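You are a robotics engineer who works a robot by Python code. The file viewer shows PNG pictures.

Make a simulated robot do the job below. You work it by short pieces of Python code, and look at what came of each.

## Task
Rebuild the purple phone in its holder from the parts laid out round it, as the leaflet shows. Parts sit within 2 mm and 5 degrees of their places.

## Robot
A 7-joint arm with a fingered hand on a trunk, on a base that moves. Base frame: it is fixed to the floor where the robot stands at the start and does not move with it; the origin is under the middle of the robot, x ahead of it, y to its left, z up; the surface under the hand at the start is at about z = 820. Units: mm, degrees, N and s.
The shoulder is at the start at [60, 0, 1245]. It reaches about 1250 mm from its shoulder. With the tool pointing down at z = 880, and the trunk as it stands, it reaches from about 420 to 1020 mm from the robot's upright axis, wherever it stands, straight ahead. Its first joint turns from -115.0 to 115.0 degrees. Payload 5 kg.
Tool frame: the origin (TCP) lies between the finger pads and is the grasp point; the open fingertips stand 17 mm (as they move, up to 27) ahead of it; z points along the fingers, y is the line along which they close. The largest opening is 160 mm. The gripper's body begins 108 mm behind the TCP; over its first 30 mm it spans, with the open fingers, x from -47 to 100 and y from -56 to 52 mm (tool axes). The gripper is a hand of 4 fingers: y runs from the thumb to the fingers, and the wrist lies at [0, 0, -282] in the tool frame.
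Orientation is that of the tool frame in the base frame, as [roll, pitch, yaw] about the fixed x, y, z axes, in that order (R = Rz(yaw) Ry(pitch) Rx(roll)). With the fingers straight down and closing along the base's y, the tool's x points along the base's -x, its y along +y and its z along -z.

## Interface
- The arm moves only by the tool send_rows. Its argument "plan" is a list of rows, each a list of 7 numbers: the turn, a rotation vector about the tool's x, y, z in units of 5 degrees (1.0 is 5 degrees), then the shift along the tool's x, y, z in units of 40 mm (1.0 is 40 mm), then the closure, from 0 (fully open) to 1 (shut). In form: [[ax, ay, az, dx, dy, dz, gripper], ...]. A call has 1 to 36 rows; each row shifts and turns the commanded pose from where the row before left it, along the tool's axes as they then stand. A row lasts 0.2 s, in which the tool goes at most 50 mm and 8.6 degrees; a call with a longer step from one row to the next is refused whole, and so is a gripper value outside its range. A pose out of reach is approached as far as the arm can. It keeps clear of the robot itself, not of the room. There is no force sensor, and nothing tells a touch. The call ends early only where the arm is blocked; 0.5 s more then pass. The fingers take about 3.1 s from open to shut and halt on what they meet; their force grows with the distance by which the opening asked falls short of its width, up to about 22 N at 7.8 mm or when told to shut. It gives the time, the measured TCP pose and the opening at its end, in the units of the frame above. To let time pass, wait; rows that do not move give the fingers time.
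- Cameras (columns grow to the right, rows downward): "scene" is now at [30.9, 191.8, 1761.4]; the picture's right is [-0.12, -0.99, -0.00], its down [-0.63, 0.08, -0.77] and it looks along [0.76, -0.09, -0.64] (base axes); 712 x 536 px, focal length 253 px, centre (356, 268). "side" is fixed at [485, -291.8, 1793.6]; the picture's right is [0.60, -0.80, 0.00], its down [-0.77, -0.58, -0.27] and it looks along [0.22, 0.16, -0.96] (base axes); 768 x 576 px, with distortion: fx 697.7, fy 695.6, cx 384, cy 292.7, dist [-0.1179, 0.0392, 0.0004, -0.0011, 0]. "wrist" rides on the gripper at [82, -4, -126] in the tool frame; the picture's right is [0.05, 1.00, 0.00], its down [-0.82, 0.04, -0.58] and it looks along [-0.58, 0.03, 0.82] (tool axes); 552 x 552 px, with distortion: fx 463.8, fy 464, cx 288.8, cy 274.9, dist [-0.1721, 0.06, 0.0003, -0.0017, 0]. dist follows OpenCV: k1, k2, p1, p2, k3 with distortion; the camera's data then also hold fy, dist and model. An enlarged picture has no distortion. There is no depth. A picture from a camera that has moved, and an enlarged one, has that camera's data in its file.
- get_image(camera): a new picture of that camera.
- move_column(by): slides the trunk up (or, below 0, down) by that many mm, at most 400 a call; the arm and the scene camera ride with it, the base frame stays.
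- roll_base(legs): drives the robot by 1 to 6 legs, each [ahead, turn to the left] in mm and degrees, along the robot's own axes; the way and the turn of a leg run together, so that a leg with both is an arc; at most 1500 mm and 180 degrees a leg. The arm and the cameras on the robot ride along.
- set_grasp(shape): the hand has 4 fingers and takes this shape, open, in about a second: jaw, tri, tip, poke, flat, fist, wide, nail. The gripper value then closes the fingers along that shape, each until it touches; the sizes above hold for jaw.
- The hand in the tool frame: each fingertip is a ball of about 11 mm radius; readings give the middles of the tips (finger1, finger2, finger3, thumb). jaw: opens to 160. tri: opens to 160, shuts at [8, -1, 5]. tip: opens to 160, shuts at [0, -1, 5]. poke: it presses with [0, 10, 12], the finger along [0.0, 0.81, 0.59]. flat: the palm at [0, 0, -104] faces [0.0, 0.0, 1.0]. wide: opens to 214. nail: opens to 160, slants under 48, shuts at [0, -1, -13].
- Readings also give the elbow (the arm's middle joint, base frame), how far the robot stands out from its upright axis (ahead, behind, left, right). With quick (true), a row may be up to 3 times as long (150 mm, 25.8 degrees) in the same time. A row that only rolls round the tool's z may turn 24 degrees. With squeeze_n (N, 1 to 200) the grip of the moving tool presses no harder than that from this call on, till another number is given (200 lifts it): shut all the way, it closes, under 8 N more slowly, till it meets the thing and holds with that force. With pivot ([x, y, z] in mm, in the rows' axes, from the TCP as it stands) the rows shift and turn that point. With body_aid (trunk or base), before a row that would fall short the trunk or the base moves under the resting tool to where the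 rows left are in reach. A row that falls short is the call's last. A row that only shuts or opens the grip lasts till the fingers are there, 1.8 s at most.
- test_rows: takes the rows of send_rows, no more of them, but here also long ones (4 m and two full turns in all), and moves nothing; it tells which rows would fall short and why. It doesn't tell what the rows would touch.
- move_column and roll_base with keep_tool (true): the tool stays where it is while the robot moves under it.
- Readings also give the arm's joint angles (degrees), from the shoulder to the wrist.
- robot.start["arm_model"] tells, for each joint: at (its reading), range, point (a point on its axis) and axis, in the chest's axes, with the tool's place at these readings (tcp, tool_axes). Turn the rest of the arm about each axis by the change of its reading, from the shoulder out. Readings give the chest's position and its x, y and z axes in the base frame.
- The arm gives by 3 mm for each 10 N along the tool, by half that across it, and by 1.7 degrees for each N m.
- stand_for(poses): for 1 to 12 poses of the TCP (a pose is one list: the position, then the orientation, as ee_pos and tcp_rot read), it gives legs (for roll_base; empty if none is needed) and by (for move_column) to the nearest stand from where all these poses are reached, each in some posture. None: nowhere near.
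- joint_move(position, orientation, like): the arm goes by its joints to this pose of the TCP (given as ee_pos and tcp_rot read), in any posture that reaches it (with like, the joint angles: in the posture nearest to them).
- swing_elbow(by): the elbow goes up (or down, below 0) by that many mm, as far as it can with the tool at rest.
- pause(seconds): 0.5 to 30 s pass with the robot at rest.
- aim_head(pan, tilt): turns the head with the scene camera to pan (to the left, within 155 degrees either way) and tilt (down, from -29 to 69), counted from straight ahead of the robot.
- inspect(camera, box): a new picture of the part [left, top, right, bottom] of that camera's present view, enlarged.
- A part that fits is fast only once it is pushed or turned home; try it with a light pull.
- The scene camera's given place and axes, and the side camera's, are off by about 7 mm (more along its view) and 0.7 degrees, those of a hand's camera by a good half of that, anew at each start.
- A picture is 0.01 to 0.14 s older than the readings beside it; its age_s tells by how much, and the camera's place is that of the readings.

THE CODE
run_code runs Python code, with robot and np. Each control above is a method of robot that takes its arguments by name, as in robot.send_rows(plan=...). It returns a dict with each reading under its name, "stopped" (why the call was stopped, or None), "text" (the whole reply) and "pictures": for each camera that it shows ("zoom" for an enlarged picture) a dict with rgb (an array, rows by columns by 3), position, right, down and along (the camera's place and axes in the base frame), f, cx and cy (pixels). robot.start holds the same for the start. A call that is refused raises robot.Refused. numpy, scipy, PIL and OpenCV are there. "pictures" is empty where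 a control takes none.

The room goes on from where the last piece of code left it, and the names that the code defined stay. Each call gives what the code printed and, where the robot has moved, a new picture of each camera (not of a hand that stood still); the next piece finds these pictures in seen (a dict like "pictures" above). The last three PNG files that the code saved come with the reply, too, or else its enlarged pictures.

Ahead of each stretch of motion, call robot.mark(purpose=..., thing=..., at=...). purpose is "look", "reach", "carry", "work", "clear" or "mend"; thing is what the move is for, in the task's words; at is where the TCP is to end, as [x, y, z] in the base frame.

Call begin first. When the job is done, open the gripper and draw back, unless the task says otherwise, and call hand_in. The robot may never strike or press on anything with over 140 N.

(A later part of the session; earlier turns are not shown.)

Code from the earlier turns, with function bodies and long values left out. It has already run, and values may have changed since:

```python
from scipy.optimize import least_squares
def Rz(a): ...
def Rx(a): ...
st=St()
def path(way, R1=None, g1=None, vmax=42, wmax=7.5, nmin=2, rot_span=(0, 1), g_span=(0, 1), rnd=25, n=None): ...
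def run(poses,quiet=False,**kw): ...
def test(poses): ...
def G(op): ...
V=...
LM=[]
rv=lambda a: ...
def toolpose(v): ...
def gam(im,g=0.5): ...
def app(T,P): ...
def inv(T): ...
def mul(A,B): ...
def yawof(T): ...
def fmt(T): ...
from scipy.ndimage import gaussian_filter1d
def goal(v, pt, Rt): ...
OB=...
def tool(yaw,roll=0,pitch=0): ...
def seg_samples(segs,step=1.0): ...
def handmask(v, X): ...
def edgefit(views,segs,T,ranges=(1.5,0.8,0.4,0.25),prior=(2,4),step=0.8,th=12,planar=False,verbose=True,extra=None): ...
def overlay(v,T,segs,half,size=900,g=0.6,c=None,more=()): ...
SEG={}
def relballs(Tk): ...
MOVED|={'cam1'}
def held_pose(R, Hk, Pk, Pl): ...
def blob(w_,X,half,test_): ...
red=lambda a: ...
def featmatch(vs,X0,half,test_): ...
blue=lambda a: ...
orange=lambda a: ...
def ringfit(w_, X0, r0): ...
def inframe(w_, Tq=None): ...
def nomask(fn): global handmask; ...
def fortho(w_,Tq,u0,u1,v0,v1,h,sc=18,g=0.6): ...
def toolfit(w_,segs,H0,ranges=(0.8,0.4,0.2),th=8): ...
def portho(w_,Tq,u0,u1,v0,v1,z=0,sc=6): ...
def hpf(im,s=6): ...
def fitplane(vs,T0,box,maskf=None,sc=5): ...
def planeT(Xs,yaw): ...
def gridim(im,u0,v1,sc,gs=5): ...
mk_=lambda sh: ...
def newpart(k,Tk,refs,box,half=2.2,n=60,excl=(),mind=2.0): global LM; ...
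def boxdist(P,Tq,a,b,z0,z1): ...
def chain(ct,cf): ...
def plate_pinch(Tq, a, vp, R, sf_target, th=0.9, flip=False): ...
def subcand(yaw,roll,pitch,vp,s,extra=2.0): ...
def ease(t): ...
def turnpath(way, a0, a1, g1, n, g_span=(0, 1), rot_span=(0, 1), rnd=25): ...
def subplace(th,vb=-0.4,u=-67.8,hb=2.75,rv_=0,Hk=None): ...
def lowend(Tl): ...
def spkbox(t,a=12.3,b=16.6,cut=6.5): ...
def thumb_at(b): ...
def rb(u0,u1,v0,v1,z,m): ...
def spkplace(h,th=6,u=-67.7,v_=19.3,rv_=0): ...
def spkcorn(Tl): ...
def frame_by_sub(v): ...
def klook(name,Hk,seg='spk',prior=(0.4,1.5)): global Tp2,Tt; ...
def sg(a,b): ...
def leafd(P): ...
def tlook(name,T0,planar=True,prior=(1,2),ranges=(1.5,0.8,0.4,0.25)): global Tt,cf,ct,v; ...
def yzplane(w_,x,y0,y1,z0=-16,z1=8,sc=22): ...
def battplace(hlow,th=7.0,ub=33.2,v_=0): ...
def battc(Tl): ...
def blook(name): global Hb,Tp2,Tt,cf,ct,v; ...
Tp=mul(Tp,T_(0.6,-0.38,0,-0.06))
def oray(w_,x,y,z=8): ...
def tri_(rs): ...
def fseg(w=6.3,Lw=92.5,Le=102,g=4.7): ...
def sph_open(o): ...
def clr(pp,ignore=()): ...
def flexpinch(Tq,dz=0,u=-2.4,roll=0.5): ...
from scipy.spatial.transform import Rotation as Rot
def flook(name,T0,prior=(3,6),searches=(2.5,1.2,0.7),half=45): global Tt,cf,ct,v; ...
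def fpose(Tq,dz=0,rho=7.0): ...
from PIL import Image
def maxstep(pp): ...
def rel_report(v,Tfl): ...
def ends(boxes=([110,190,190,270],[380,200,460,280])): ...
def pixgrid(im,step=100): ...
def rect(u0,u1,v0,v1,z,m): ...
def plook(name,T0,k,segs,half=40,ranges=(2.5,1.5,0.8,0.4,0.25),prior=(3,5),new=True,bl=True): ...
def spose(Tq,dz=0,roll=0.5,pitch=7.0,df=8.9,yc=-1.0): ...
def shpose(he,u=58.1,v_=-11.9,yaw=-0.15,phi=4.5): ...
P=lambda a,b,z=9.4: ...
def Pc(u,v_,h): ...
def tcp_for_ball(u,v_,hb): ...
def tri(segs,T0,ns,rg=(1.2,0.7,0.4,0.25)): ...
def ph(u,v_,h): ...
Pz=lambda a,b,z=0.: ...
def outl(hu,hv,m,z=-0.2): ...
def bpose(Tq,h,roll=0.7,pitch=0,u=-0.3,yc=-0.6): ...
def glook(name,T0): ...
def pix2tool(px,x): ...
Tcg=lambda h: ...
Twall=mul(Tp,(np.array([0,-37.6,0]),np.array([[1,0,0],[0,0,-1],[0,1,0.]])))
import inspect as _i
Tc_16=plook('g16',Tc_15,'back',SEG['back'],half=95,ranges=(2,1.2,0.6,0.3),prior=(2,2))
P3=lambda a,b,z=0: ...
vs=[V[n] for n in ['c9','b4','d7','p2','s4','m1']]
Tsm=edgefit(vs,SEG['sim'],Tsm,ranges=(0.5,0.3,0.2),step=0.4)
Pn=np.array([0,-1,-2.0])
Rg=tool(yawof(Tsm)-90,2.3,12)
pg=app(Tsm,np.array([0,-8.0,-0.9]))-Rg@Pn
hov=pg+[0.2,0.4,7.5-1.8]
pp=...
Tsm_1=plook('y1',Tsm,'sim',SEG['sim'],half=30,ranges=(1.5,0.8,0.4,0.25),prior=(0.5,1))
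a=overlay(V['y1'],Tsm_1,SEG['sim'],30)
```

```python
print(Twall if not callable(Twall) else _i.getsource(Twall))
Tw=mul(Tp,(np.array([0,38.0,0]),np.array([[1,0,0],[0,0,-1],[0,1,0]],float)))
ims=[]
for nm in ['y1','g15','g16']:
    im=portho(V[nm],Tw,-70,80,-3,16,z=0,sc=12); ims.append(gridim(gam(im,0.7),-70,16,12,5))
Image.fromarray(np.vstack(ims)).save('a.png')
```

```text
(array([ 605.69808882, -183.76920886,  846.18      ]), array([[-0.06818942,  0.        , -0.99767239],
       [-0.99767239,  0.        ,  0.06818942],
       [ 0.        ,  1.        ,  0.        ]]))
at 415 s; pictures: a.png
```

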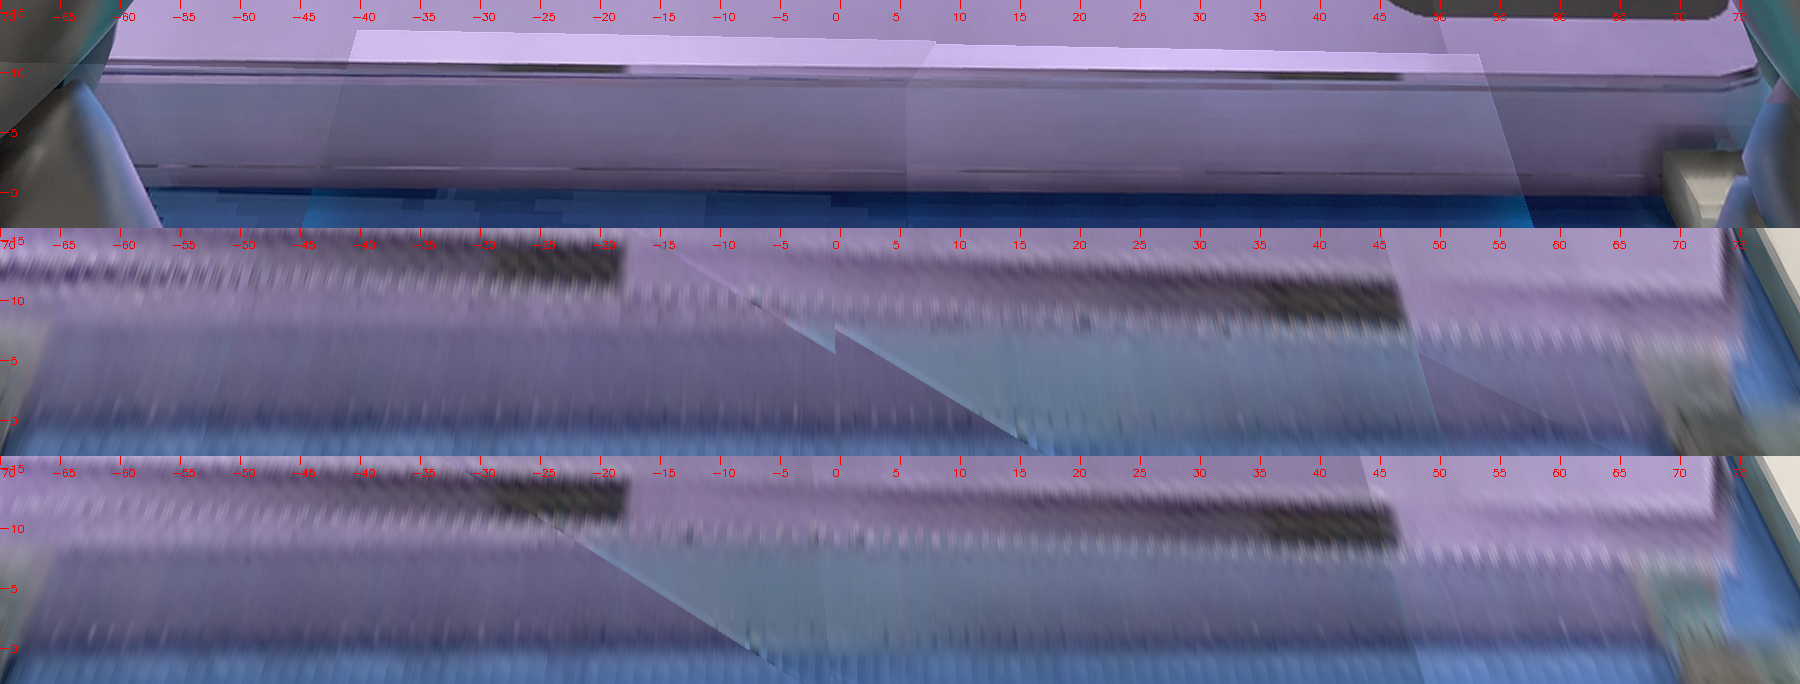

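```python
v=V['y1']; Tt=toolpose(v)
cur=np.array([0.89,-6.35,5.3])
want=np.array([0.25,-7.6,-2.6])
d=Tsm[1]@(want-cur)
pp=path([st.p+[d[0],d[1],d[2]*0.4],st.p+d],n=5,rnd=2)
r=run(pp)
Tsm_2=plook('y2',Tsm,'sim',SEG['sim'],half=22,ranges=(1.5,0.8,0.4,0.25),prior=(0.5,1))
print('tool in Tsm',fmt(mul(inv(Tsm),toolpose(V['y2']))))
```

```text
t 416.3 stop None pos [ 723.6 -198.8  829.3] d [-0.11 -1.18  2.5 ] drot [ 0.14 -0.12  0.08] open 14.4 
 tips [[30.5, 118.6, -9.8], [-0.4, 18.7, -11.5], [-29.9, 125.0, -14.1], [0.1, -20.3, -12.9]] J [2.7, 54.1, -18.2, 105.9, 59.2, 16.7, 25.0]
  n=13 good=10 med=0.027 sd [0.09 0.02 0.26 0.19 0.24 0.07]
  y2 tool [ 723.81 -198.34  828.9 ] | -meas [ 0.21  0.46 -0.4 ] [ 0.06 -0.01  0.16] | -cmd [ 0.09 -0.72  2.1 ] [ 0.2  -0.13  0.24]
  edgefit n [90] inl [90] sd [0.1  0.02 0.3  0.75 0.46 0.26]
sim [ 732.23 -198.19  831.42] rpy [ -0.23   0.07 -93.72] tool in part [ 0.69 -8.39 -2.56] rpy [177.79 -12.34  90.59]
  in phone [  5.76  89.62 -14.76] rpy [-0.23  0.07  0.19]
  thumb [  0.   -20.54 -13.29] read [  0.1 -20.3 -12.9] finger [  0.    18.49 -11.31] read [ -0.4  18.7 -11.5]
  balls in part: thumb [-20.31 -11.27   9.65] finger [ 18.76 -10.77   9.18]
tool in Tsm [ 0.74 -8.53 -2.91] rpy [177.92 -12.24  90.67]
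at 416 s; pictures: scene, wrist, side, a.png
```

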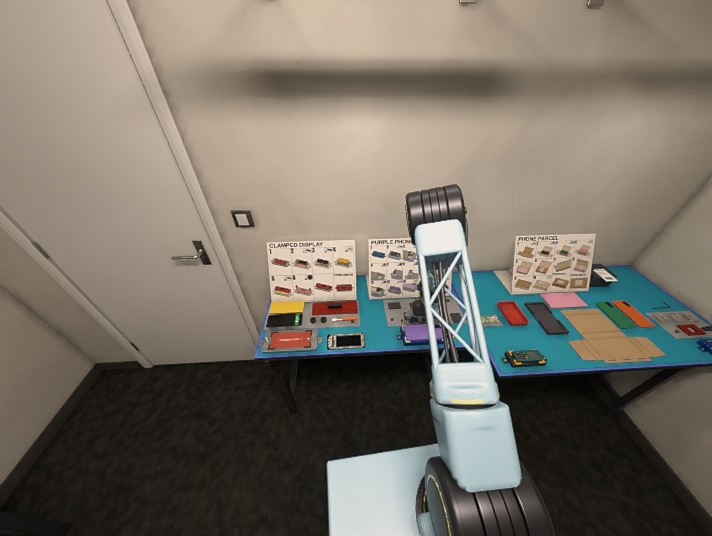

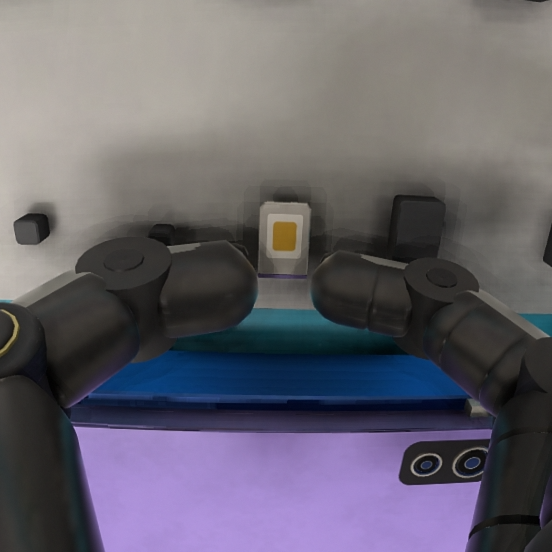

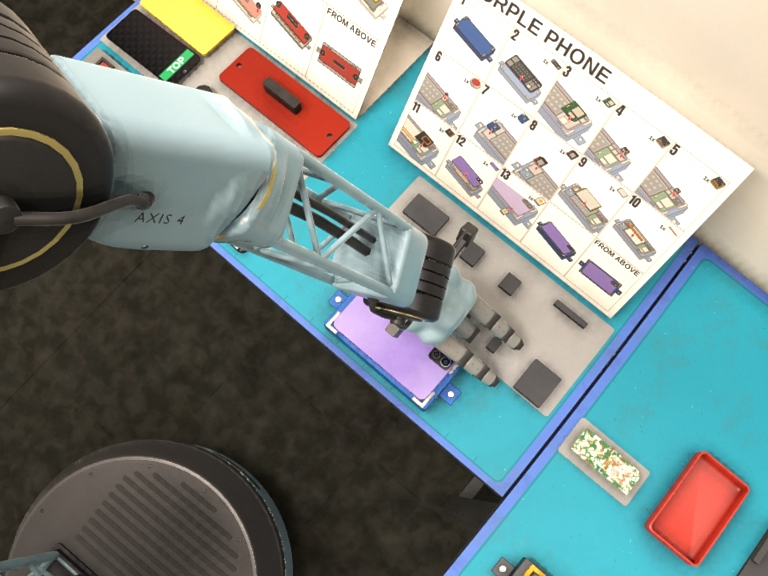

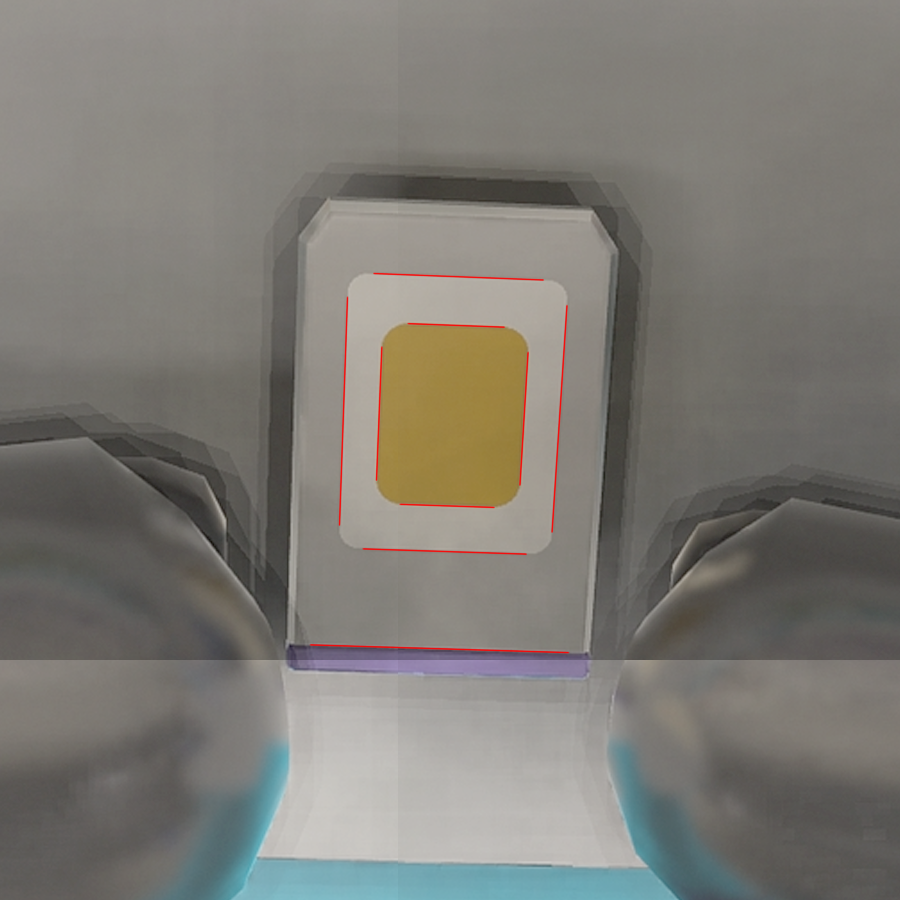

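```python
r=run([(st.p.copy(),st.R.copy(),1.0)]*2,squeeze_n=3.3)
Tsm_3=plook('y3',Tsm,'sim',SEG['sim'],half=22,ranges=(2,1.2,0.6,0.3,0.2),prior=(1.5,4))
print('tool in Tsm',fmt(mul(inv(Tsm),toolpose(V['y3']))))
```

```text
t 417.6 stop None pos [ 723.6 -198.9  829.4] d [-0.11 -1.28  2.6 ] drot [ 0.14 -0.12  0.08] open 6.4 
 tips [[30.4, 112.3, -4.1], [0.7, 14.1, -10.6], [-29.7, 115.1, -6.4], [0.3, -16.6, -12.8]] J [2.8, 54.1, -18.2, 105.9, 59.2, 16.7, 25.0]
  n=12 good=9 med=0.043 sd [0.09 0.02 0.27 0.19 0.24 0.07]
  y3 tool [ 723.96 -198.62  829.03] | -meas [ 0.36  0.28 -0.37] [0.15 0.01 0.19] | -cmd [ 0.25 -1.    2.23] [ 0.29 -0.11  0.26]
  edgefit n [82] inl [82] sd [0.14 0.02 0.39 1.61 0.64 0.29]
sim [ 732.27 -198.15  831.5 ] rpy [ -0.32  -1.77 -94.56] tool in part [ 1.05 -8.23 -2.55] rpy [179.76 -12.44  91.03]
  in phone [  5.71  89.66 -14.68] rpy [-0.32 -1.77 -0.65]
  thumb [  0.   -17.53 -13.27] read [  0.3 -16.6 -12.8] finger [  0.    14.07 -11.12] read [  0.7  14.1 -10.6]
  balls in part: thumb [-16.48 -11.39  10.34] finger [ 15.12 -10.39   8.37]
tool in Tsm [ 1.01 -8.36 -2.78] rpy [178.   -12.21  90.68]
at 418 s; pictures: scene, wrist, side, a.png
```

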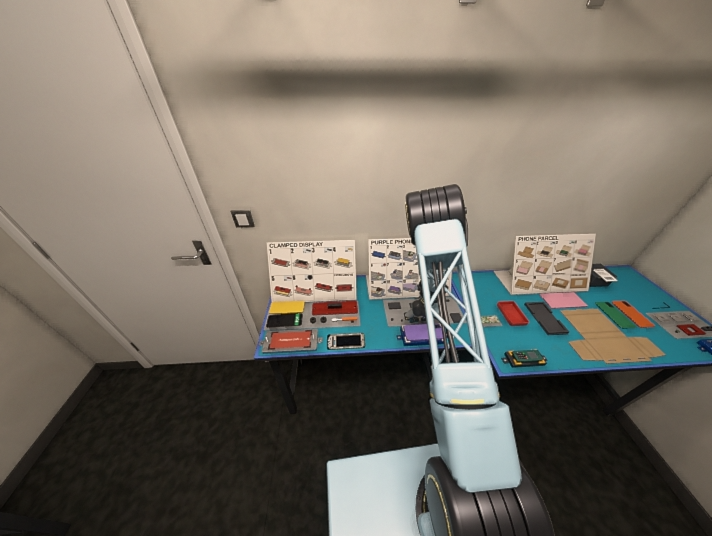

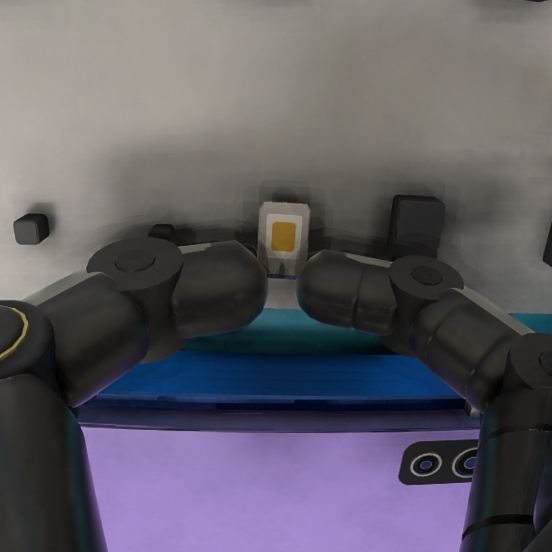

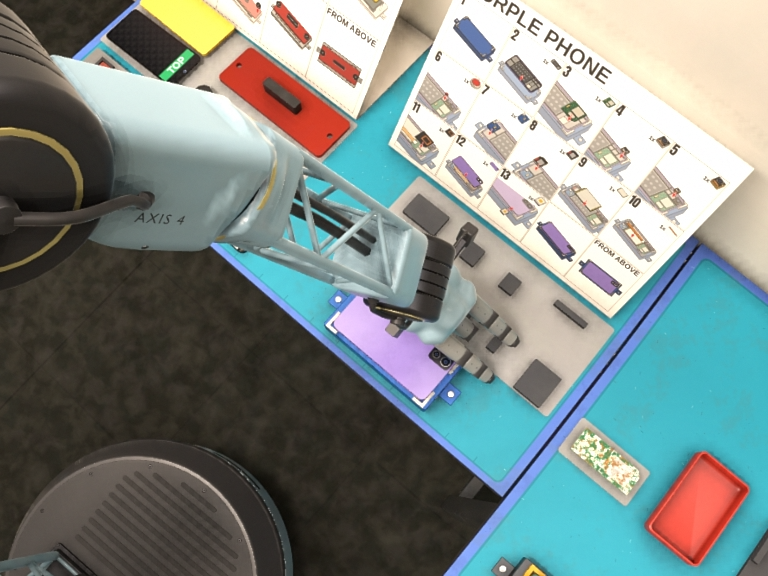

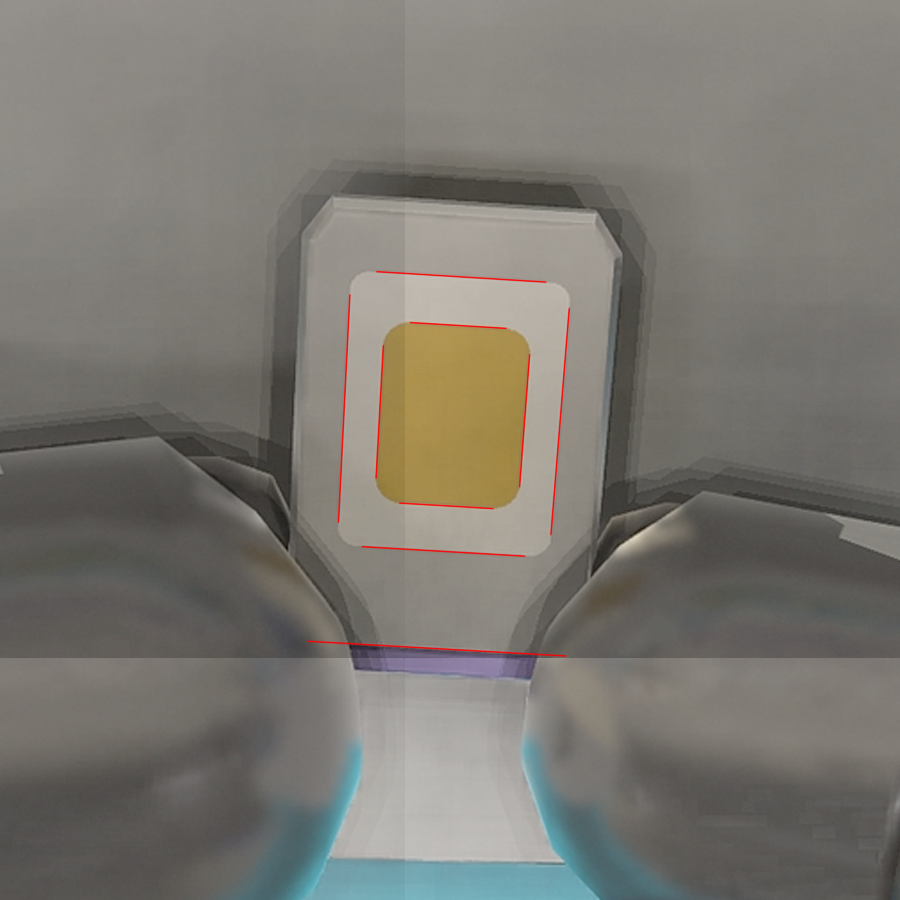

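```python
Tin=mul(inv(toolpose(V['y3'])),Tsm_3)
robot.mark(purpose='carry',thing='SIM tray',at=[595.0,-237.0,848.0])
pp=path([st.p+[0,0,12]],n=5)
r=run(pp)
Tsm_4=plook('y4',lambda Tt:mul(Tt,Tin),'sim',SEG['sim'],half=22,ranges=(2,1.2,0.6,0.3,0.2),prior=(1.5,4))
```

```text
t 419.0 stop None pos [ 723.8 -198.3  841.4] d [ 0.09 -0.68  2.6 ] drot [ 0.14 -0.12  0.08] open 6.4 
 tips [[30.4, 112.3, -4.1], [0.7, 14.1, -10.6], [-30.8, 108.9, -4.0], [0.3, -16.6, -12.8]] J [1.8, 53.1, -19.4, 106.2, 58.4, 17.8, 26.1]
  n=3 good=2 med=0.039 sd [0.1  0.07 0.29 0.23 0.24 0.08]
  y4 tool [ 722.66 -196.8   839.88] | -meas [-1.14  1.5  -1.52] [-0.38  0.09 -0.82] | -cmd [-1.05  0.82  1.08] [-0.24 -0.02 -0.75]
  edgefit n [82] inl [82] sd [0.14 0.02 0.39 1.6  0.64 0.3 ]
sim [ 730.98 -196.46  842.31] rpy [ -0.39  -2.63 -95.52] tool in part [ 1.03 -8.23 -2.54] rpy [-179.91  -12.47   90.92]
  in phone [ 4.12 88.25 -3.87] rpy [-0.39 -2.63 -1.61]
  thumb [  0.   -17.45 -13.22] read [  0.3 -16.6 -12.8] finger [  0.    14.07 -11.12] read [  0.7  14.1 -10.6]
  balls in part: thumb [-16.35 -11.37  10.4 ] finger [ 15.15 -10.4    8.3 ]
at 419 s; pictures: scene, wrist, side, a.png
```

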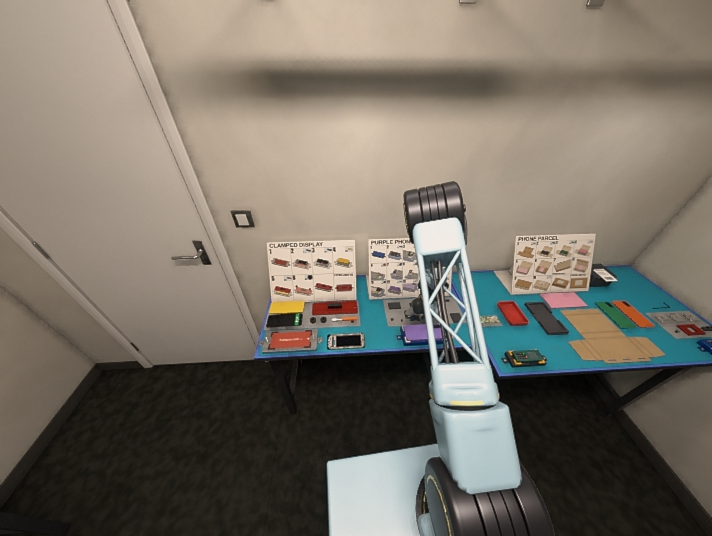

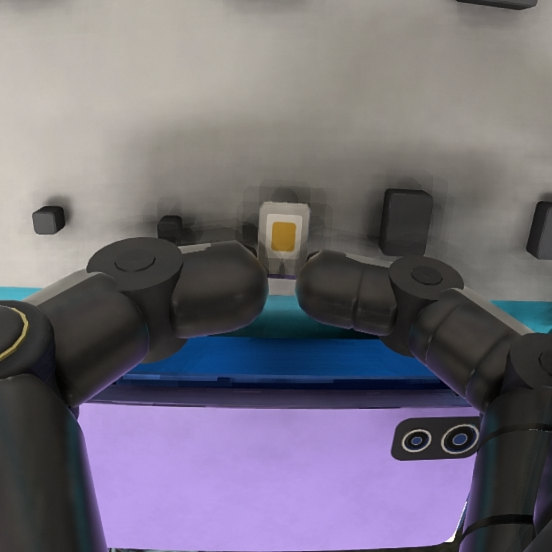

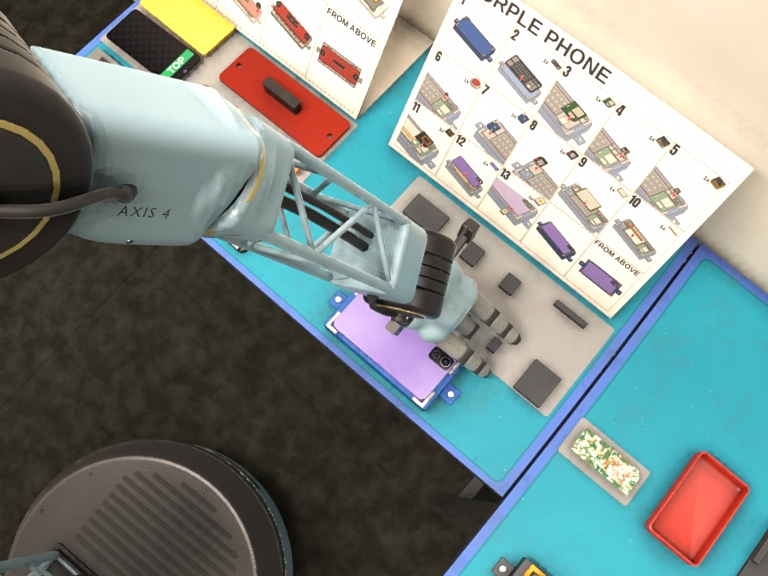

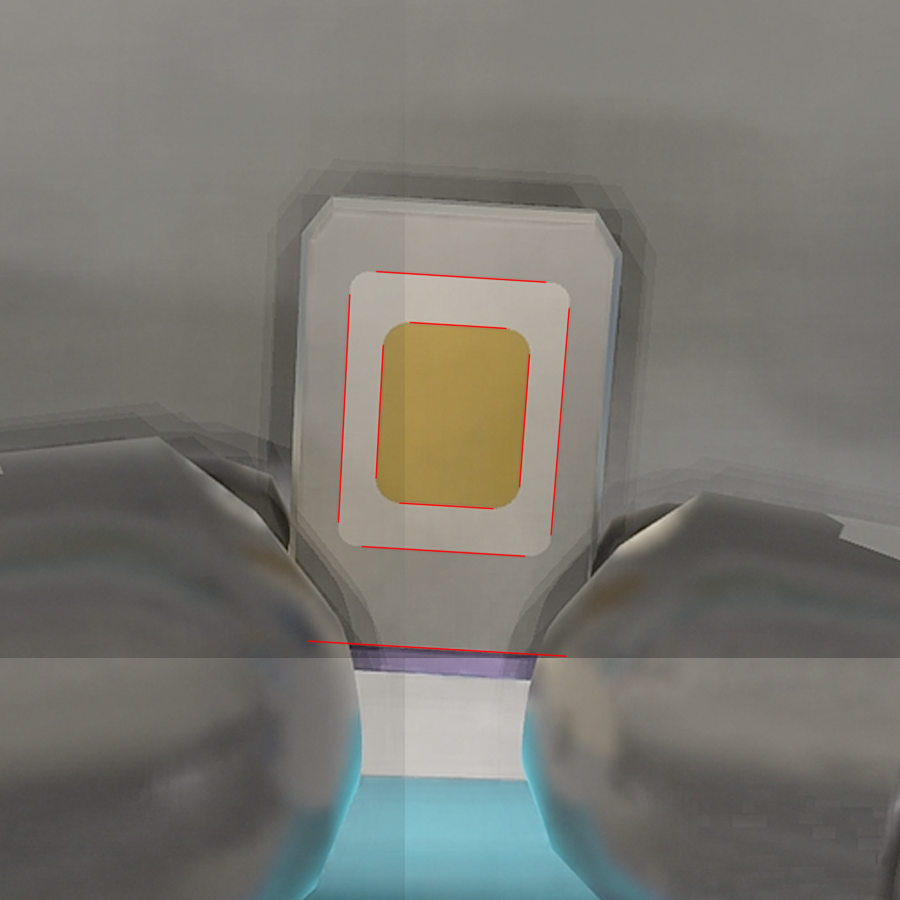

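```python
print(MOVED)
def eoff(v,T,seg,rg=0.25,step=0.25):
    P,D=seg_samples([seg],step); X=app(T,P); Dw=D@T[1].T
    N=np.cross(Dw,T[1][:,2]); o=np.arange(-rg-0.3,rg+0.3,0.02); pr=0
    for a in (-0.12,0,0.12):
        im,ok=v.sample(X[:,None]+N[:,None]*o[None,:,None]+Dw[:,None]*a); pr=pr+im.astype(float)/3
    g=np.linalg.norm(gaussian_filter1d(pr,3.0,axis=1,order=1),axis=2)/0.02/1.73
    g2=g*(np.abs(o)<=rg); i=np.clip(g2.argmax(1),1,len(o)-2); j=np.arange(len(i))
    den=g[j,i-1]-2*g[j,i]+g[j,i+1]; off=o[i]+0.02*np.clip(0.5*(g[j,i-1]-g[j,i+1])/np.where(den<0,den,-1),-1,1)
    k=ok.all(1)&(g[j,i]>12)&~handmask(v,X)
    return off[k],P[k],g[j,i][k]
for v in vs:
    T=edgefit([v],SEG['sim'],Tsm,ranges=(0.3,0.2),step=0.4,planar=True,verbose=False)
    print(v.name,[round(float(np.median(o)),3) if len(o) else None for o in [eoff(v,T,s)[0] for s in SEG['sim']]])
    T=edgefit([v],SEG['sim'],Tsm,ranges=(0.3,0.2),step=0.4,prior=(5,10),verbose=False); print('    free',fmt(mul(inv(Tsm),T)))
for nm,T in (('y1',Tsm_1),('y2',Tsm_2),('y3',Tsm_3),('y4',Tsm_4)):
    v=V[nm]; T=edgefit([v],SEG['sim'],T,ranges=(0.3,0.2),step=0.2,prior=(5,10),verbose=False)
    print(nm,[round(float(np.median(o)),3) if len(o) else None for o in [eoff(v,T,s)[0] for s in SEG['sim']]],fmt(mul(inv(T),toolpose(v))))
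```

```text
{'under', 'flex', 'cam1', 'board', 'batt', 'cam2', 'spk', 'sub', 'shield', 'back', 'frame'}
c9 [-0.019, 0.001, 0.0, -0.002, -0.021, -0.009, -0.022, -0.006, 0.01]
    free [-0.03 -0.02 -0.12] rpy [-0.04 -0.05  0.04]
b4 [-0.052, -0.01, -0.073, -0.006, -0.066, -0.019, -0.095, -0.027, 0.018]
    free [ 0.   -0.72 -0.56] rpy [ 0.06  0.08 -0.02]
d7 [-0.016, -0.011, -0.005, -0.012, -0.019, -0.021, -0.027, -0.02, 0.003]
    free [-0.19  0.01 -0.23] rpy [ 0.21 -0.15 -0.02]
p2 [-0.004, -0.016, -0.019, -0.012, -0.006, -0.033, -0.033, -0.035, -0.012]
    free [ 0.24  0.81 -0.78] rpy [0.16 0.1  0.01]
s4 [0.008, -0.011, -0.029, -0.011, -0.012, -0.029, None, -0.029, 0.002]
    free [-0.19  0.15 -0.46] rpy [ 0.2  -0.26 -0.05]
m1 [-0.019, -0.009, 0.005, -0.01, None, -0.026, -0.013, -0.026, None]
    free [ 0.25 -0.3  -0.59] rpy [-0.17  0.02 -0.11]
y1 [-0.017, 0.01, 0.007, 0.008, -0.039, -0.001, -0.015, -0.002, 0.018] [ 0.86 -6.19  6.05] rpy [177.81 -12.74  90.52]
y2 [-0.015, 0.01, 0.003, 0.008, -0.038, 0.0, -0.013, -0.0, 0.013] [ 0.67 -8.26 -2.28] rpy [177.91 -12.76  90.55]
y3 [-0.011, 0.011, 0.005, 0.006, -0.027, -0.001, -0.012, -0.001, 0.028] [ 1.03 -8.22 -2.53] rpy [-179.81  -12.49   90.91]
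y4 [-0.011, 0.011, 0.005, 0.008, -0.028, -0.001, -0.012, -0.001, 0.029] [ 1.03 -8.23 -2.54] rpy [-179.84  -12.48   90.9 ]
at 419 s; pictures: none, as the robot has not moved
```

```python
MOVED.add('sim')
v=V['y2']; T2=edgefit([v],SEG['sim'],Tsm,ranges=(0.4,0.2),step=0.3,planar=True,verbose=False); T2=(T2[0],Rz(yawof(T2)))
ims=[gridim(gam(portho(V['y2'],T2,-9,9,-13,14,z=0,sc=32),1.2),-9,14,32,1),gridim(gam(portho(V['y4'],Tsm_4,-9,9,-13,14,z=0,sc=32),1.2),-9,14,32,1)]
Image.fromarray(np.hstack(ims)).save('a.png')
for nm,T in (('y2',T2),('y4',Tsm_4)):
    im=portho(V[nm],T,-9,9,-14,14,z=0,sc=40).astype(float).mean(2)
    a=im[int((14-8)*40):int((14-0)*40)].mean(0); g=gaussian_filter1d(a,1.5,order=1)*40
    pk=[(round(-9+(i+.5)/40,2),int(g[i])) for i in range(1,len(g)-1) if abs(g[i])>25 and abs(g[i])>=abs(g[i-1]) and abs(g[i])>=abs(g[i+1])]
    print(nm,'u',pk)
    a=im[:,int(6.5*40):int(11.5*40)].mean(1); g=gaussian_filter1d(a,1.5,order=1)*40
    pk=[(round(14-(i+.5)/40,2),int(g[i])) for i in range(1,len(g)-1) if abs(g[i])>25 and abs(g[i])>=abs(g[i-1]) and abs(g[i])>=abs(g[i+1])]
    print(nm,'v',pk)
```

```text
y2 u [(-8.79, -144), (-7.79, -57), (-7.64, 372), (-7.49, -62), (-7.26, 93), (-5.39, -30), (-5.21, 265), (-5.06, -33), (-3.51, -259), (3.51, 242), (5.06, 30), (5.21, -245), (5.39, 30), (7.19, -198), (7.36, 59), (7.51, -343), (7.66, 95), (8.61, 105), (8.79, 67)]
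y2 v [(13.94, -82), (13.46, -159), (12.49, -39), (12.34, 354), (12.14, 319), (11.99, -28), (11.76, 73), (11.64, -149), (11.46, 84), (8.81, -30), (8.66, 270), (8.51, -28), (6.46, 25), (6.29, -360), (-2.89, 327), (-3.06, -33), (-5.09, 31), (-5.26, -229), (-10.36, 70), (-10.54, -397), (-10.81, 129), (-11.14, 239), (-11.76, -60), (-11.91, 111), (-12.04, -90), (-12.16, 32), (-13.31, 66), (-13.86, 49)]
y4 u [(-8.81, -91), (-7.81, -49), (-7.66, 414), (-7.51, -65), (-7.11, 35), (-5.41, -27), (-5.24, 248), (-5.09, -32), (-3.54, -233), (-2.59, 25), (3.54, 242), (5.09, 31), (5.24, -251), (5.41, 28), (7.24, -93), (7.41, 44), (7.56, -252), (7.71, 92), (8.64, 65), (8.86, 52)]
y4 v [(13.96, -30), (13.59, -59), (13.44, -60), (12.49, -76), (12.36, 294), (12.16, 314), (12.01, -36), (11.79, 73), (11.66, -112), (11.49, 78), (8.84, -31), (8.69, 279), (8.54, -32), (6.46, 26), (6.31, -372), (-2.89, 306), (-3.06, -41), (-5.26, -204), (-10.39, 80), (-10.56, -378), (-10.89, 163), (-11.09, 107), (-11.64, 36), (-11.79, -175), (-11.96, 467), (-12.14, -35), (-12.26, 27), (-13.89, 29)]
at 419 s; pictures: a.png
```

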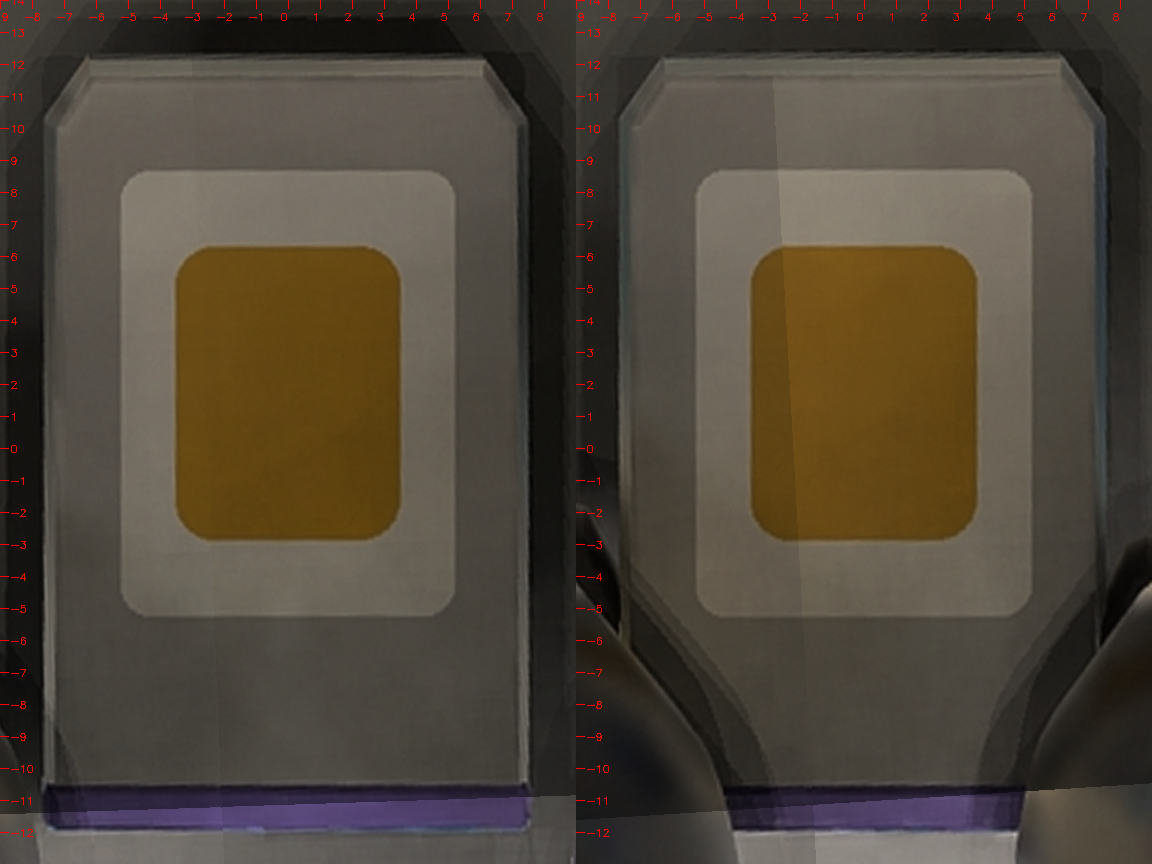

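```python
base=rect(-3.52,3.52,-2.9,6.3,0,1.3)+rect(-5.25,5.25,-5.3,8.7,0,1.1)+[(P3(-2.8,-10.55),P3(3.2,-10.55)),(P3(-5.5,11.64),P3(5.5,11.64)),(P3(7.51,-3),P3(7.51,9.5)),(P3(-7.64,9.5),P3(-7.64,-3))]
cal=[]
for s in base:
    o,P,g=eoff(V['y2'],T2,s,rg=0.09,step=0.1)
    a,b=s; D=(b-a)/np.linalg.norm(b-a); N=np.cross(D,[0,0,1]); t=(P-a)@D
    c=np.polyfit(t,o,1); L=np.linalg.norm(b-a)
    cal.append((a+N*np.polyval(c,0),b+N*np.polyval(c,L))); print(len(o),np.polyval(c,[0,L]).round(3),np.std(o-np.polyval(c,t)).round(3))
def finefit(v,T,segs,its=3,w=None,verbose=True):
    for it in range(its):
        obs=[]
        for s in segs:
            o,P,g=eoff(v,T,s,rg=0.1,step=0.1)
            if len(o)<5: continue
            a,b=s; D=(b-a)/np.linalg.norm(b-a); N=np.cross(D,[0,0,1])
            Xo=app(T,P+N*o[:,None]); n=np.cross(D@T[1].T,Xo-v.C); n/=np.linalg.norm(n,axis=1)[:,None]
            obs.append((P,n))
        P=np.vstack([o[0] for o in obs]); n=np.vstack([o[1] for o in obs])
        mk=lambda x:(T[0]+x[:3],rv(x[3:])@T[1])
        so=least_squares(lambda x:((app(mk(x),P)-v.C)*n).sum(1)/0.01,np.zeros(6),loss='soft_l1'); T=mk(so.x)
    if verbose: print('  fine n',len(P),'rms',np.sqrt(np.mean(so.fun**2))*0.01,'tool in part',fmt(mul(inv(T),toolpose(v))))
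    return T
for segs in (cal,cal[:8],cal[:10]):
    for nm in ('y1','y2','y3','y4'):
        v=V[nm]; T=edgefit([v],cal[:9],{'y1':Tsm_1,'y2':T2,'y3':Tsm_3,'y4':Tsm_4}[nm],ranges=(0.3,0.2),step=0.2,prior=(5,10),verbose=False)
        print(nm,end=''); T=finefit(v,T,segs)
```

```text
44 [-0.017 -0.018] 0.003
65 [-0.008 -0.01 ] 0.004
44 [-0.01  -0.012] 0.004
65 [-0.01  -0.012] 0.003
83 [-0.043 -0.041] 0.004
117 [-0.029 -0.029] 0.003
83 [-0.036 -0.034] 0.006
117 [-0.027 -0.031] 0.003
60 [-0.008 -0.012] 0.007
110 [0.019 0.007] 0.008
125 [0.012 0.01 ] 0.007
125 [-0.011 -0.008] 0.007
y1  fine n 1042 rms 0.006334166566582029 tool in part [ 0.9  -6.37  5.39] rpy [177.9  -12.09  90.49]
y2  fine n 1042 rms 0.00544834566383257 tool in part [ 0.71 -8.53 -2.89] rpy [177.87 -12.11  90.55]
y3  fine n 1039 rms 0.008841944943953793 tool in part [ 1.05 -8.48 -3.14] rpy [-179.95  -12.01   90.96]
y4  fine n 1039 rms 0.012571942807199796 tool in part [ 1.05 -8.47 -3.13] rpy [179.92 -12.    90.99]
y1  fine n 622 rms 0.004907690231571063 tool in part [ 0.89 -6.38  5.38] rpy [177.8  -12.08  90.5 ]
y2  fine n 622 rms 0.003928632981560835 tool in part [ 0.71 -8.53 -2.89] rpy [177.87 -12.11  90.55]
y3  fine n 622 rms 0.0039589032170270705 tool in part [ 1.06 -8.48 -3.15] rpy [179.95 -12.01  90.98]
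y4  fine n 622 rms 0.004044424397972246 tool in part [ 1.05 -8.48 -3.16] rpy [179.93 -12.    90.96]
y1  fine n 792 rms 0.006251925332135631 tool in part [ 0.91 -6.37  5.39] rpy [177.93 -12.09  90.48]
y2  fine n 792 rms 0.004868579334822485 tool in part [ 0.71 -8.53 -2.89] rpy [177.86 -12.11  90.56]
y3  fine n 789 rms 0.005026483733059416 tool in part [ 1.06 -8.48 -3.15] rpy [179.93 -11.99  90.98]
y4  fine n 789 rms 0.005256570768515164 tool in part [ 1.05 -8.48 -3.15] rpy [179.89 -11.97  90.97]
at 419 s; pictures: none, as the robot has not moved
```

```python
v=V['y4']; T4=finefit(v,edgefit([v],cal[:9],Tsm_4,ranges=(0.3,0.2),step=0.2,prior=(5,10),verbose=False),cal[:10])
Tin=mul(inv(toolpose(v)),T4); Tl_in=inv(Tin)
SEG['simc']=cal[:10]
ims=[]
for nm in ['h6','h8','h9','h10','p1','p3']:
    im=portho(V[nm],Twall,40,72,-1,12,z=0,sc=27); ims.append(gridim(gam(im,0.8),40,12,27,1))
Image.fromarray(np.vstack([np.hstack(ims[0:2]),np.hstack(ims[2:4]),np.hstack(ims[4:6])])).save('a.png')
print(fmt(mul(inv(Tp),Twall)))
print(sorted({L['grp'] for L in LM}))
for L in LM:
    if L['grp'] not in MOVED:
        k=[k for k in L if k not in('obs',)]
print(k)
```

```text
fine n 789 rms 0.005256570768515164 tool in part [ 1.05 -8.48 -3.15] rpy [179.89 -11.97  90.97]
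[  0.  -37.6   0. ] rpy [90.  0.  0.]
['back', 'batt', 'board', 'cam1', 'cam2', 'flex', 'frame', 'motor', 'shield', 'sim', 'spk', 'static', 'sub', 'under']
['X', 'h', 'grp', 'err']
at 419 s; pictures: a.png
```

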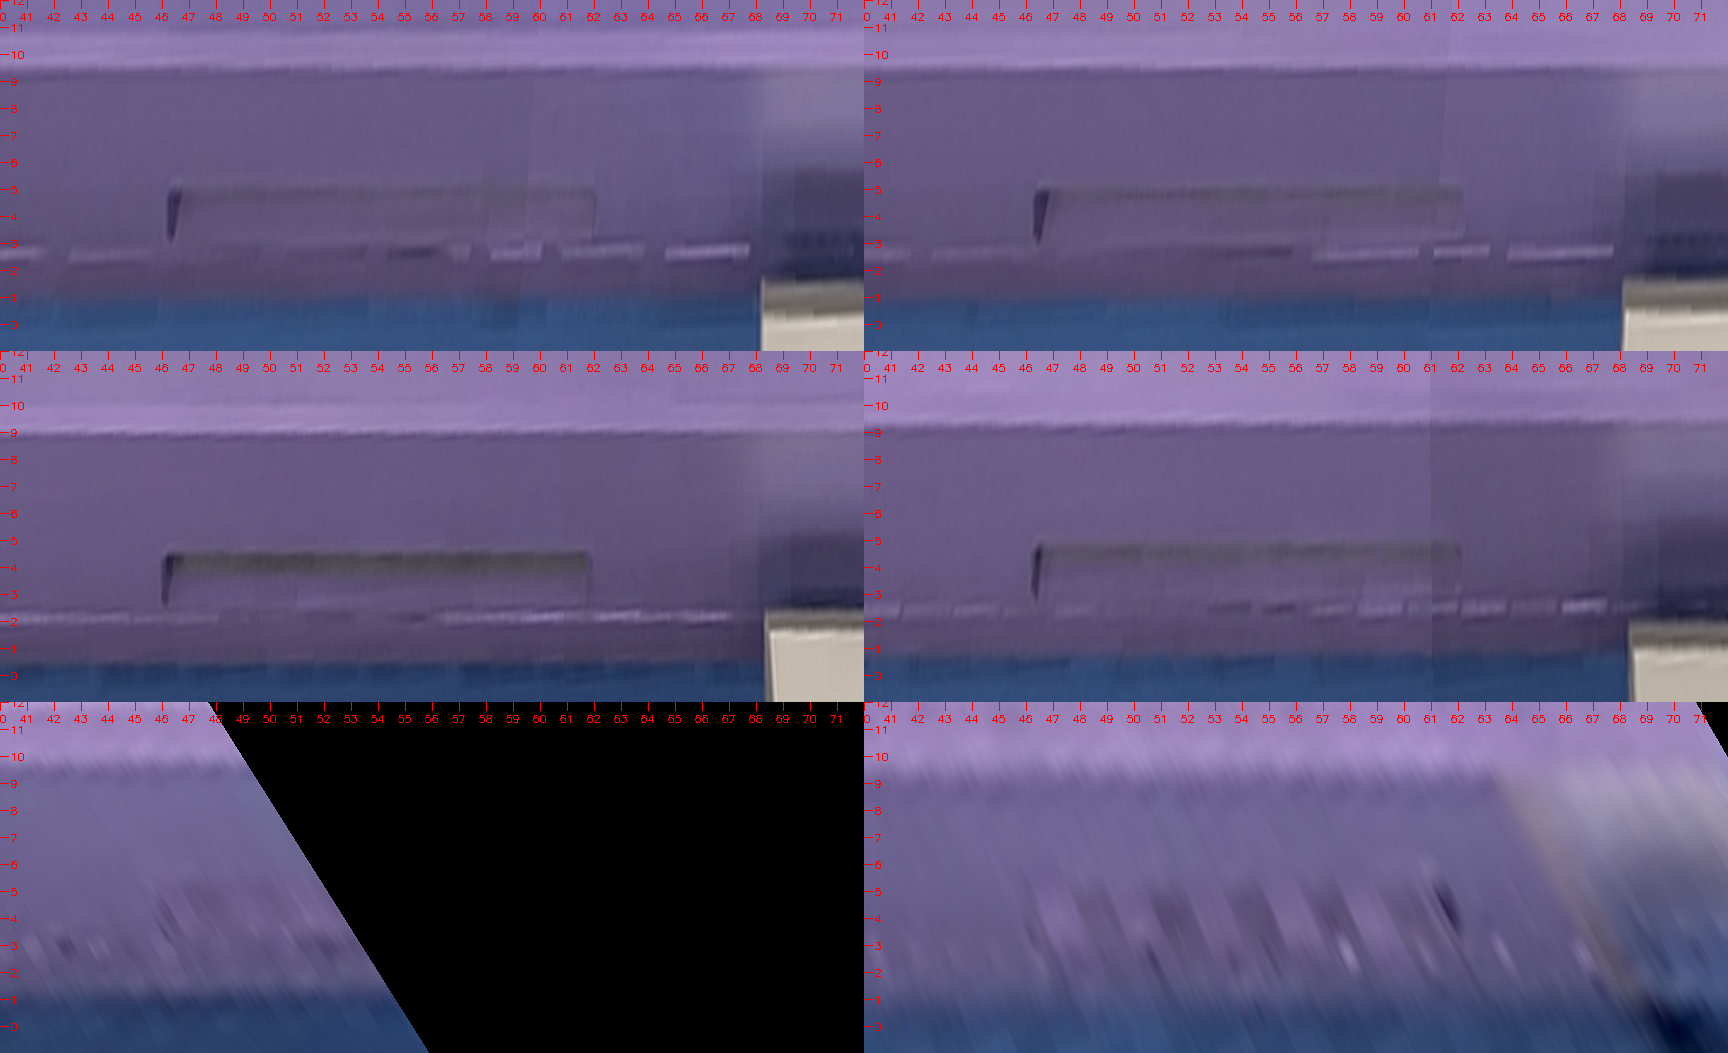

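```python
def wallprof(nm,Tw,u0,u1,h0=-1.5,h1=12,th=12):
    v=V[nm]; im=portho(v,Tw,u0,u1,h0,h1,z=0,sc=25).astype(float); a=im.mean(1)
    g=np.linalg.norm(gaussian_filter1d(a,1.5,axis=0,order=1),axis=1)*25/1.73; s=np.sign(gaussian_filter1d(a.mean(1),1.5,order=1))
    pk=[(round(h1-(i+.5)/25,2),int(-s[i]*g[i])) for i in range(1,len(g)-1) if g[i]>th and g[i]>=g[i-1] and g[i]>=g[i+1]]
    c=app(inv(Tw),v.C)
    print(nm,'tan %.3f'%(abs(c[2])/(c[1]-5)),pk); return im
ims=[]
for nm in ['y1','y2','y3']:
    for u0 in (-8,12):
        im=wallprof(nm,Tw,u0,u0+8,th=18); ims.append(gridim(gam(im.astype(np.uint8),0.8),u0,12,25,1))
for nm in ['g16']:
    for u0 in (-8,12):
        im=wallprof(nm,Tw,u0,u0+8,h0=-1.5,h1=12,th=4); ims.append(gridim(gam(im.astype(np.uint8),0.8),u0,12,25,1))
Image.fromarray(np.hstack(ims)).save('a.png')
for nm in ['h6','h8','h9','h10']:
    wallprof(nm,Twall,49,59,th=9)
```

```text
y1 tan 0.826 [(10.74, -59), (10.5, 409), (10.22, -87), (9.98, -35), (9.74, 122), (9.5, 131), (9.26, -46), (9.06, 21), (8.74, -74), (2.02, 24), (1.26, 19), (0.58, 30), (0.1, 110), (-0.18, -48)]
y1 tan 0.826 [(10.54, -73), (10.3, 594), (10.02, -84), (9.26, 61), (8.86, 18), (8.62, -80), (1.82, 109), (1.58, -85), (1.34, 26), (0.94, 27), (-0.02, 122), (-1.1, -22)]
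y2 tan 0.867 [(10.9, -31), (10.66, 257), (10.42, -64), (10.14, -23), (9.94, 91), (9.66, 102), (9.46, -75), (9.26, 24), (8.9, -55), (7.18, -274), (2.82, 20), (2.14, 41), (1.7, 25), (1.3, 23), (1.02, 25), (0.7, 25), (0.26, 145), (-0.7, -23)]
y2 tan 0.867 [(10.74, -32), (10.5, 395), (10.22, -55), (10.02, -40), (9.74, 32), (8.82, -40), (6.54, -151), (2.02, 125), (1.82, -96), (1.58, 19), (0.82, 28), (0.22, 119), (-0.78, -26)]
y3 tan 0.868 [(10.82, -31), (10.58, 289), (10.34, -62), (10.1, -26), (9.86, 81), (9.58, 122), (9.38, -93), (9.18, 32), (8.82, -57), (7.14, -156), (2.74, 20), (2.02, 31), (1.66, 24), (1.22, 21), (0.98, 24), (0.62, 26), (0.18, 111), (-0.78, -23)]
y3 tan 0.868 [(10.62, -26), (10.38, 394), (10.14, -52), (9.9, -41), (9.62, 34), (8.7, -40), (6.46, -156), (1.9, 125), (1.66, -86), (1.42, 21), (0.74, 28), (0.38, 18), (0.06, 102), (-0.94, -24)]
g16 tan 0.094 [(11.86, -7), (11.02, -5), (8.94, 15), (1.1, -5), (-0.06, 21), (-0.62, -7), (-1.34, -9)]
g16 tan 0.094 [(11.54, -16), (9.5, -22), (8.06, 12), (5.46, 4), (5.22, 4), (4.94, 4), (4.7, 5), (4.5, 5), (3.94, 6), (3.78, 6), (2.74, 4), (1.5, 9), (1.3, 9), (-0.5, -15)]
h6 tan 0.289 [(11.26, 20), (10.78, -63), (10.34, 10), (9.98, -15), (9.5, 119), (9.02, -17), (5.06, 34), (4.58, -14), (3.46, -12), (2.9, 30), (0.94, 21), (-0.18, -9)]
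h8 tan 0.303 [(10.74, -14), (9.94, -18), (9.5, 147), (9.06, -21), (5.02, 46), (4.62, -25), (3.46, -17), (2.94, 35), (2.3, 17), (0.94, 22), (-0.1, -18)]
h9 tan 0.406 [(10.34, 9), (10.02, -43), (9.62, 10), (9.34, -32), (8.98, 203), (8.62, -24), (4.86, -13), (4.5, 102), (3.78, -43), (2.94, -12), (2.54, 28), (2.26, -12), (1.94, 27), (1.34, 11), (0.46, 58), (0.1, -17), (-0.38, -19)]
h10 tan 0.339 [(9.74, -24), (9.3, 158), (8.86, -23), (4.82, 47), (4.34, -22), (3.26, -10), (2.78, 22), (2.14, 18), (0.74, 37), (-0.26, -14)]
at 419 s; pictures: a.png
```

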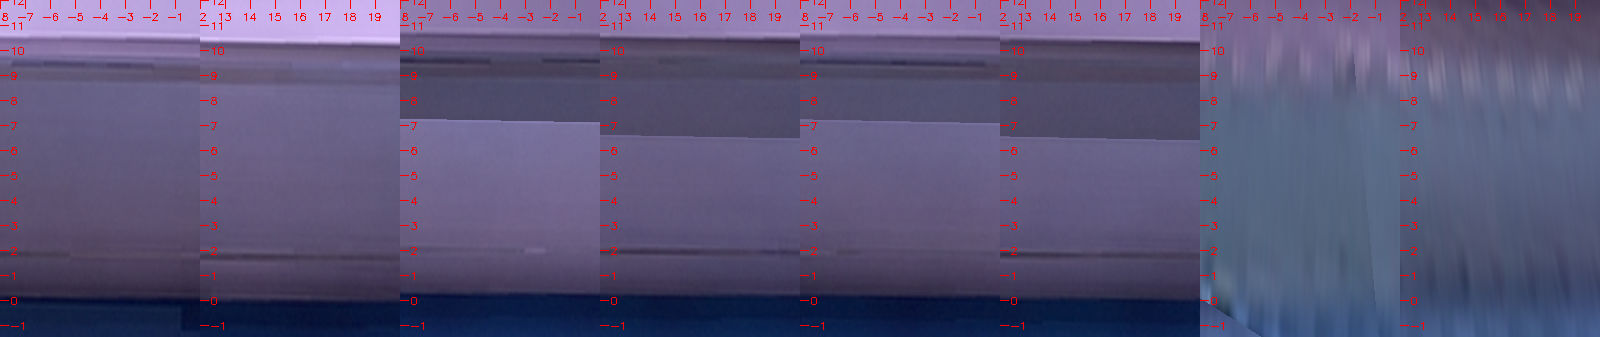

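```python
def simtool(u,v,h,yaw=0.2,pit=0.0):
    T=mul(Tp,(np.array([u,v,h],float),Rz(yaw)@Rx(pit))); return mul(T,Tl_in)
Ta=simtool(54.15,-53.5,4.25); print(fmt(Ta))
pc,Rc=goal(V['y3'],Ta[0],Ta[1]); pc=pc+[0.2,-0.4,0.1]
ev=Tp[1][:,1]
w1=np.array([714,-201,872.0]); w2=pc-ev*12; w2h=np.r_[w2[:2],872.0]
pp=path([w1,w2h,w2,pc],Rc,1.0,n=22,rot_span=(0.1,0.6),rnd=14)
print(maxstep(pp))
for q,Rq,g in pp:
    T=mul(inv(Tp),mul((q+[0,-0.6,2.1],Rq),Tin)); print(app(T,np.array([0,12,-1.5])).round(1),q.round(1))
print(test(pp))
```

```text
[ 577.61 -237.21  847.28] rpy [179.89 -11.97  -2.74]
(np.float64(14.595898848131213), np.float64(0.2809160952113145))
[  5.7 101.3  -2.4] [ 723.4 -197.7  840. ]
[  6.1 100.3   1.1] [ 722.3 -198.1  843.6]
[ 6.8 98.7  6.7] [ 720.7 -198.7  849.2]
[ 7.7 96.5 14.2] [ 718.5 -199.4  856.7]
[ 9.1 92.9 22.8] [ 714.8 -200.6  865.3]
[11.9 84.4 28.8] [ 706.1 -202.8  871.3]
[15.4 72.9 29.5] [ 694.3 -205.6  872. ]
[19.3 60.3 29.5] [ 681.5 -208.6  872. ]
[23.3 47.  29.5] [ 668.  -211.8  872. ]
[27.5 33.3 29.5] [ 654.1 -215.1  872. ]
[31.8 19.4 29.5] [ 639.9 -218.4  872. ]
[36.1  5.4 29.5] [ 625.6 -221.7  872. ]
[40.3 -8.3 29.5] [ 611.7 -225.   872. ]
[ 44.4 -21.6  29.5] [ 598.2 -228.2  872. ]
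[ 48.2 -34.1  29.5] [ 585.4 -231.2  872. ]
[ 51.8 -45.7  28.8] [ 573.6 -233.9  871.3]
[ 54.  -53.   21.7] [ 566.1 -235.7  864.2]
[ 54.2 -53.5  12.3] [ 565.7 -235.8  854.7]
[ 54.2 -51.7   4.8] [ 567.5 -235.9  847.2]
[ 54.2 -46.5   2.7] [ 572.6 -236.3  845.1]
[ 54.2 -42.8   2.7] [ 576.3 -236.5  845.1]
[ 54.2 -41.5   2.7] [ 577.6 -236.6  845.1]
every row is in reach
fingertips at the last pose, as now bent (base frame): [[600.0, -350.0, 857.0], [575.0, -251.0, 857.0], [542.0, -344.0, 845.0], [576.0, -220.0, 859.0]]
{'stopped': None, 'text': 'every row is in reach\nfingertips at the last pose, as now bent (base frame): [[600.0, -350.0, 857.0], [575.0, -251.0, 857.0], [542.0, -344.0, 845.0], [576.0, -220.0, 859.0]]', 'every row is in reach': '', 'fingertips at the last pose, as now bent (base frame)': [[600.0, -350.0, 857.0], [575.0, -251.0, 857.0], [542.0, -344.0, 845.0], [576.0, -220.0, 859.0]], 'pictures': {}}
at 419 s; pictures: scene, wrist, side
```

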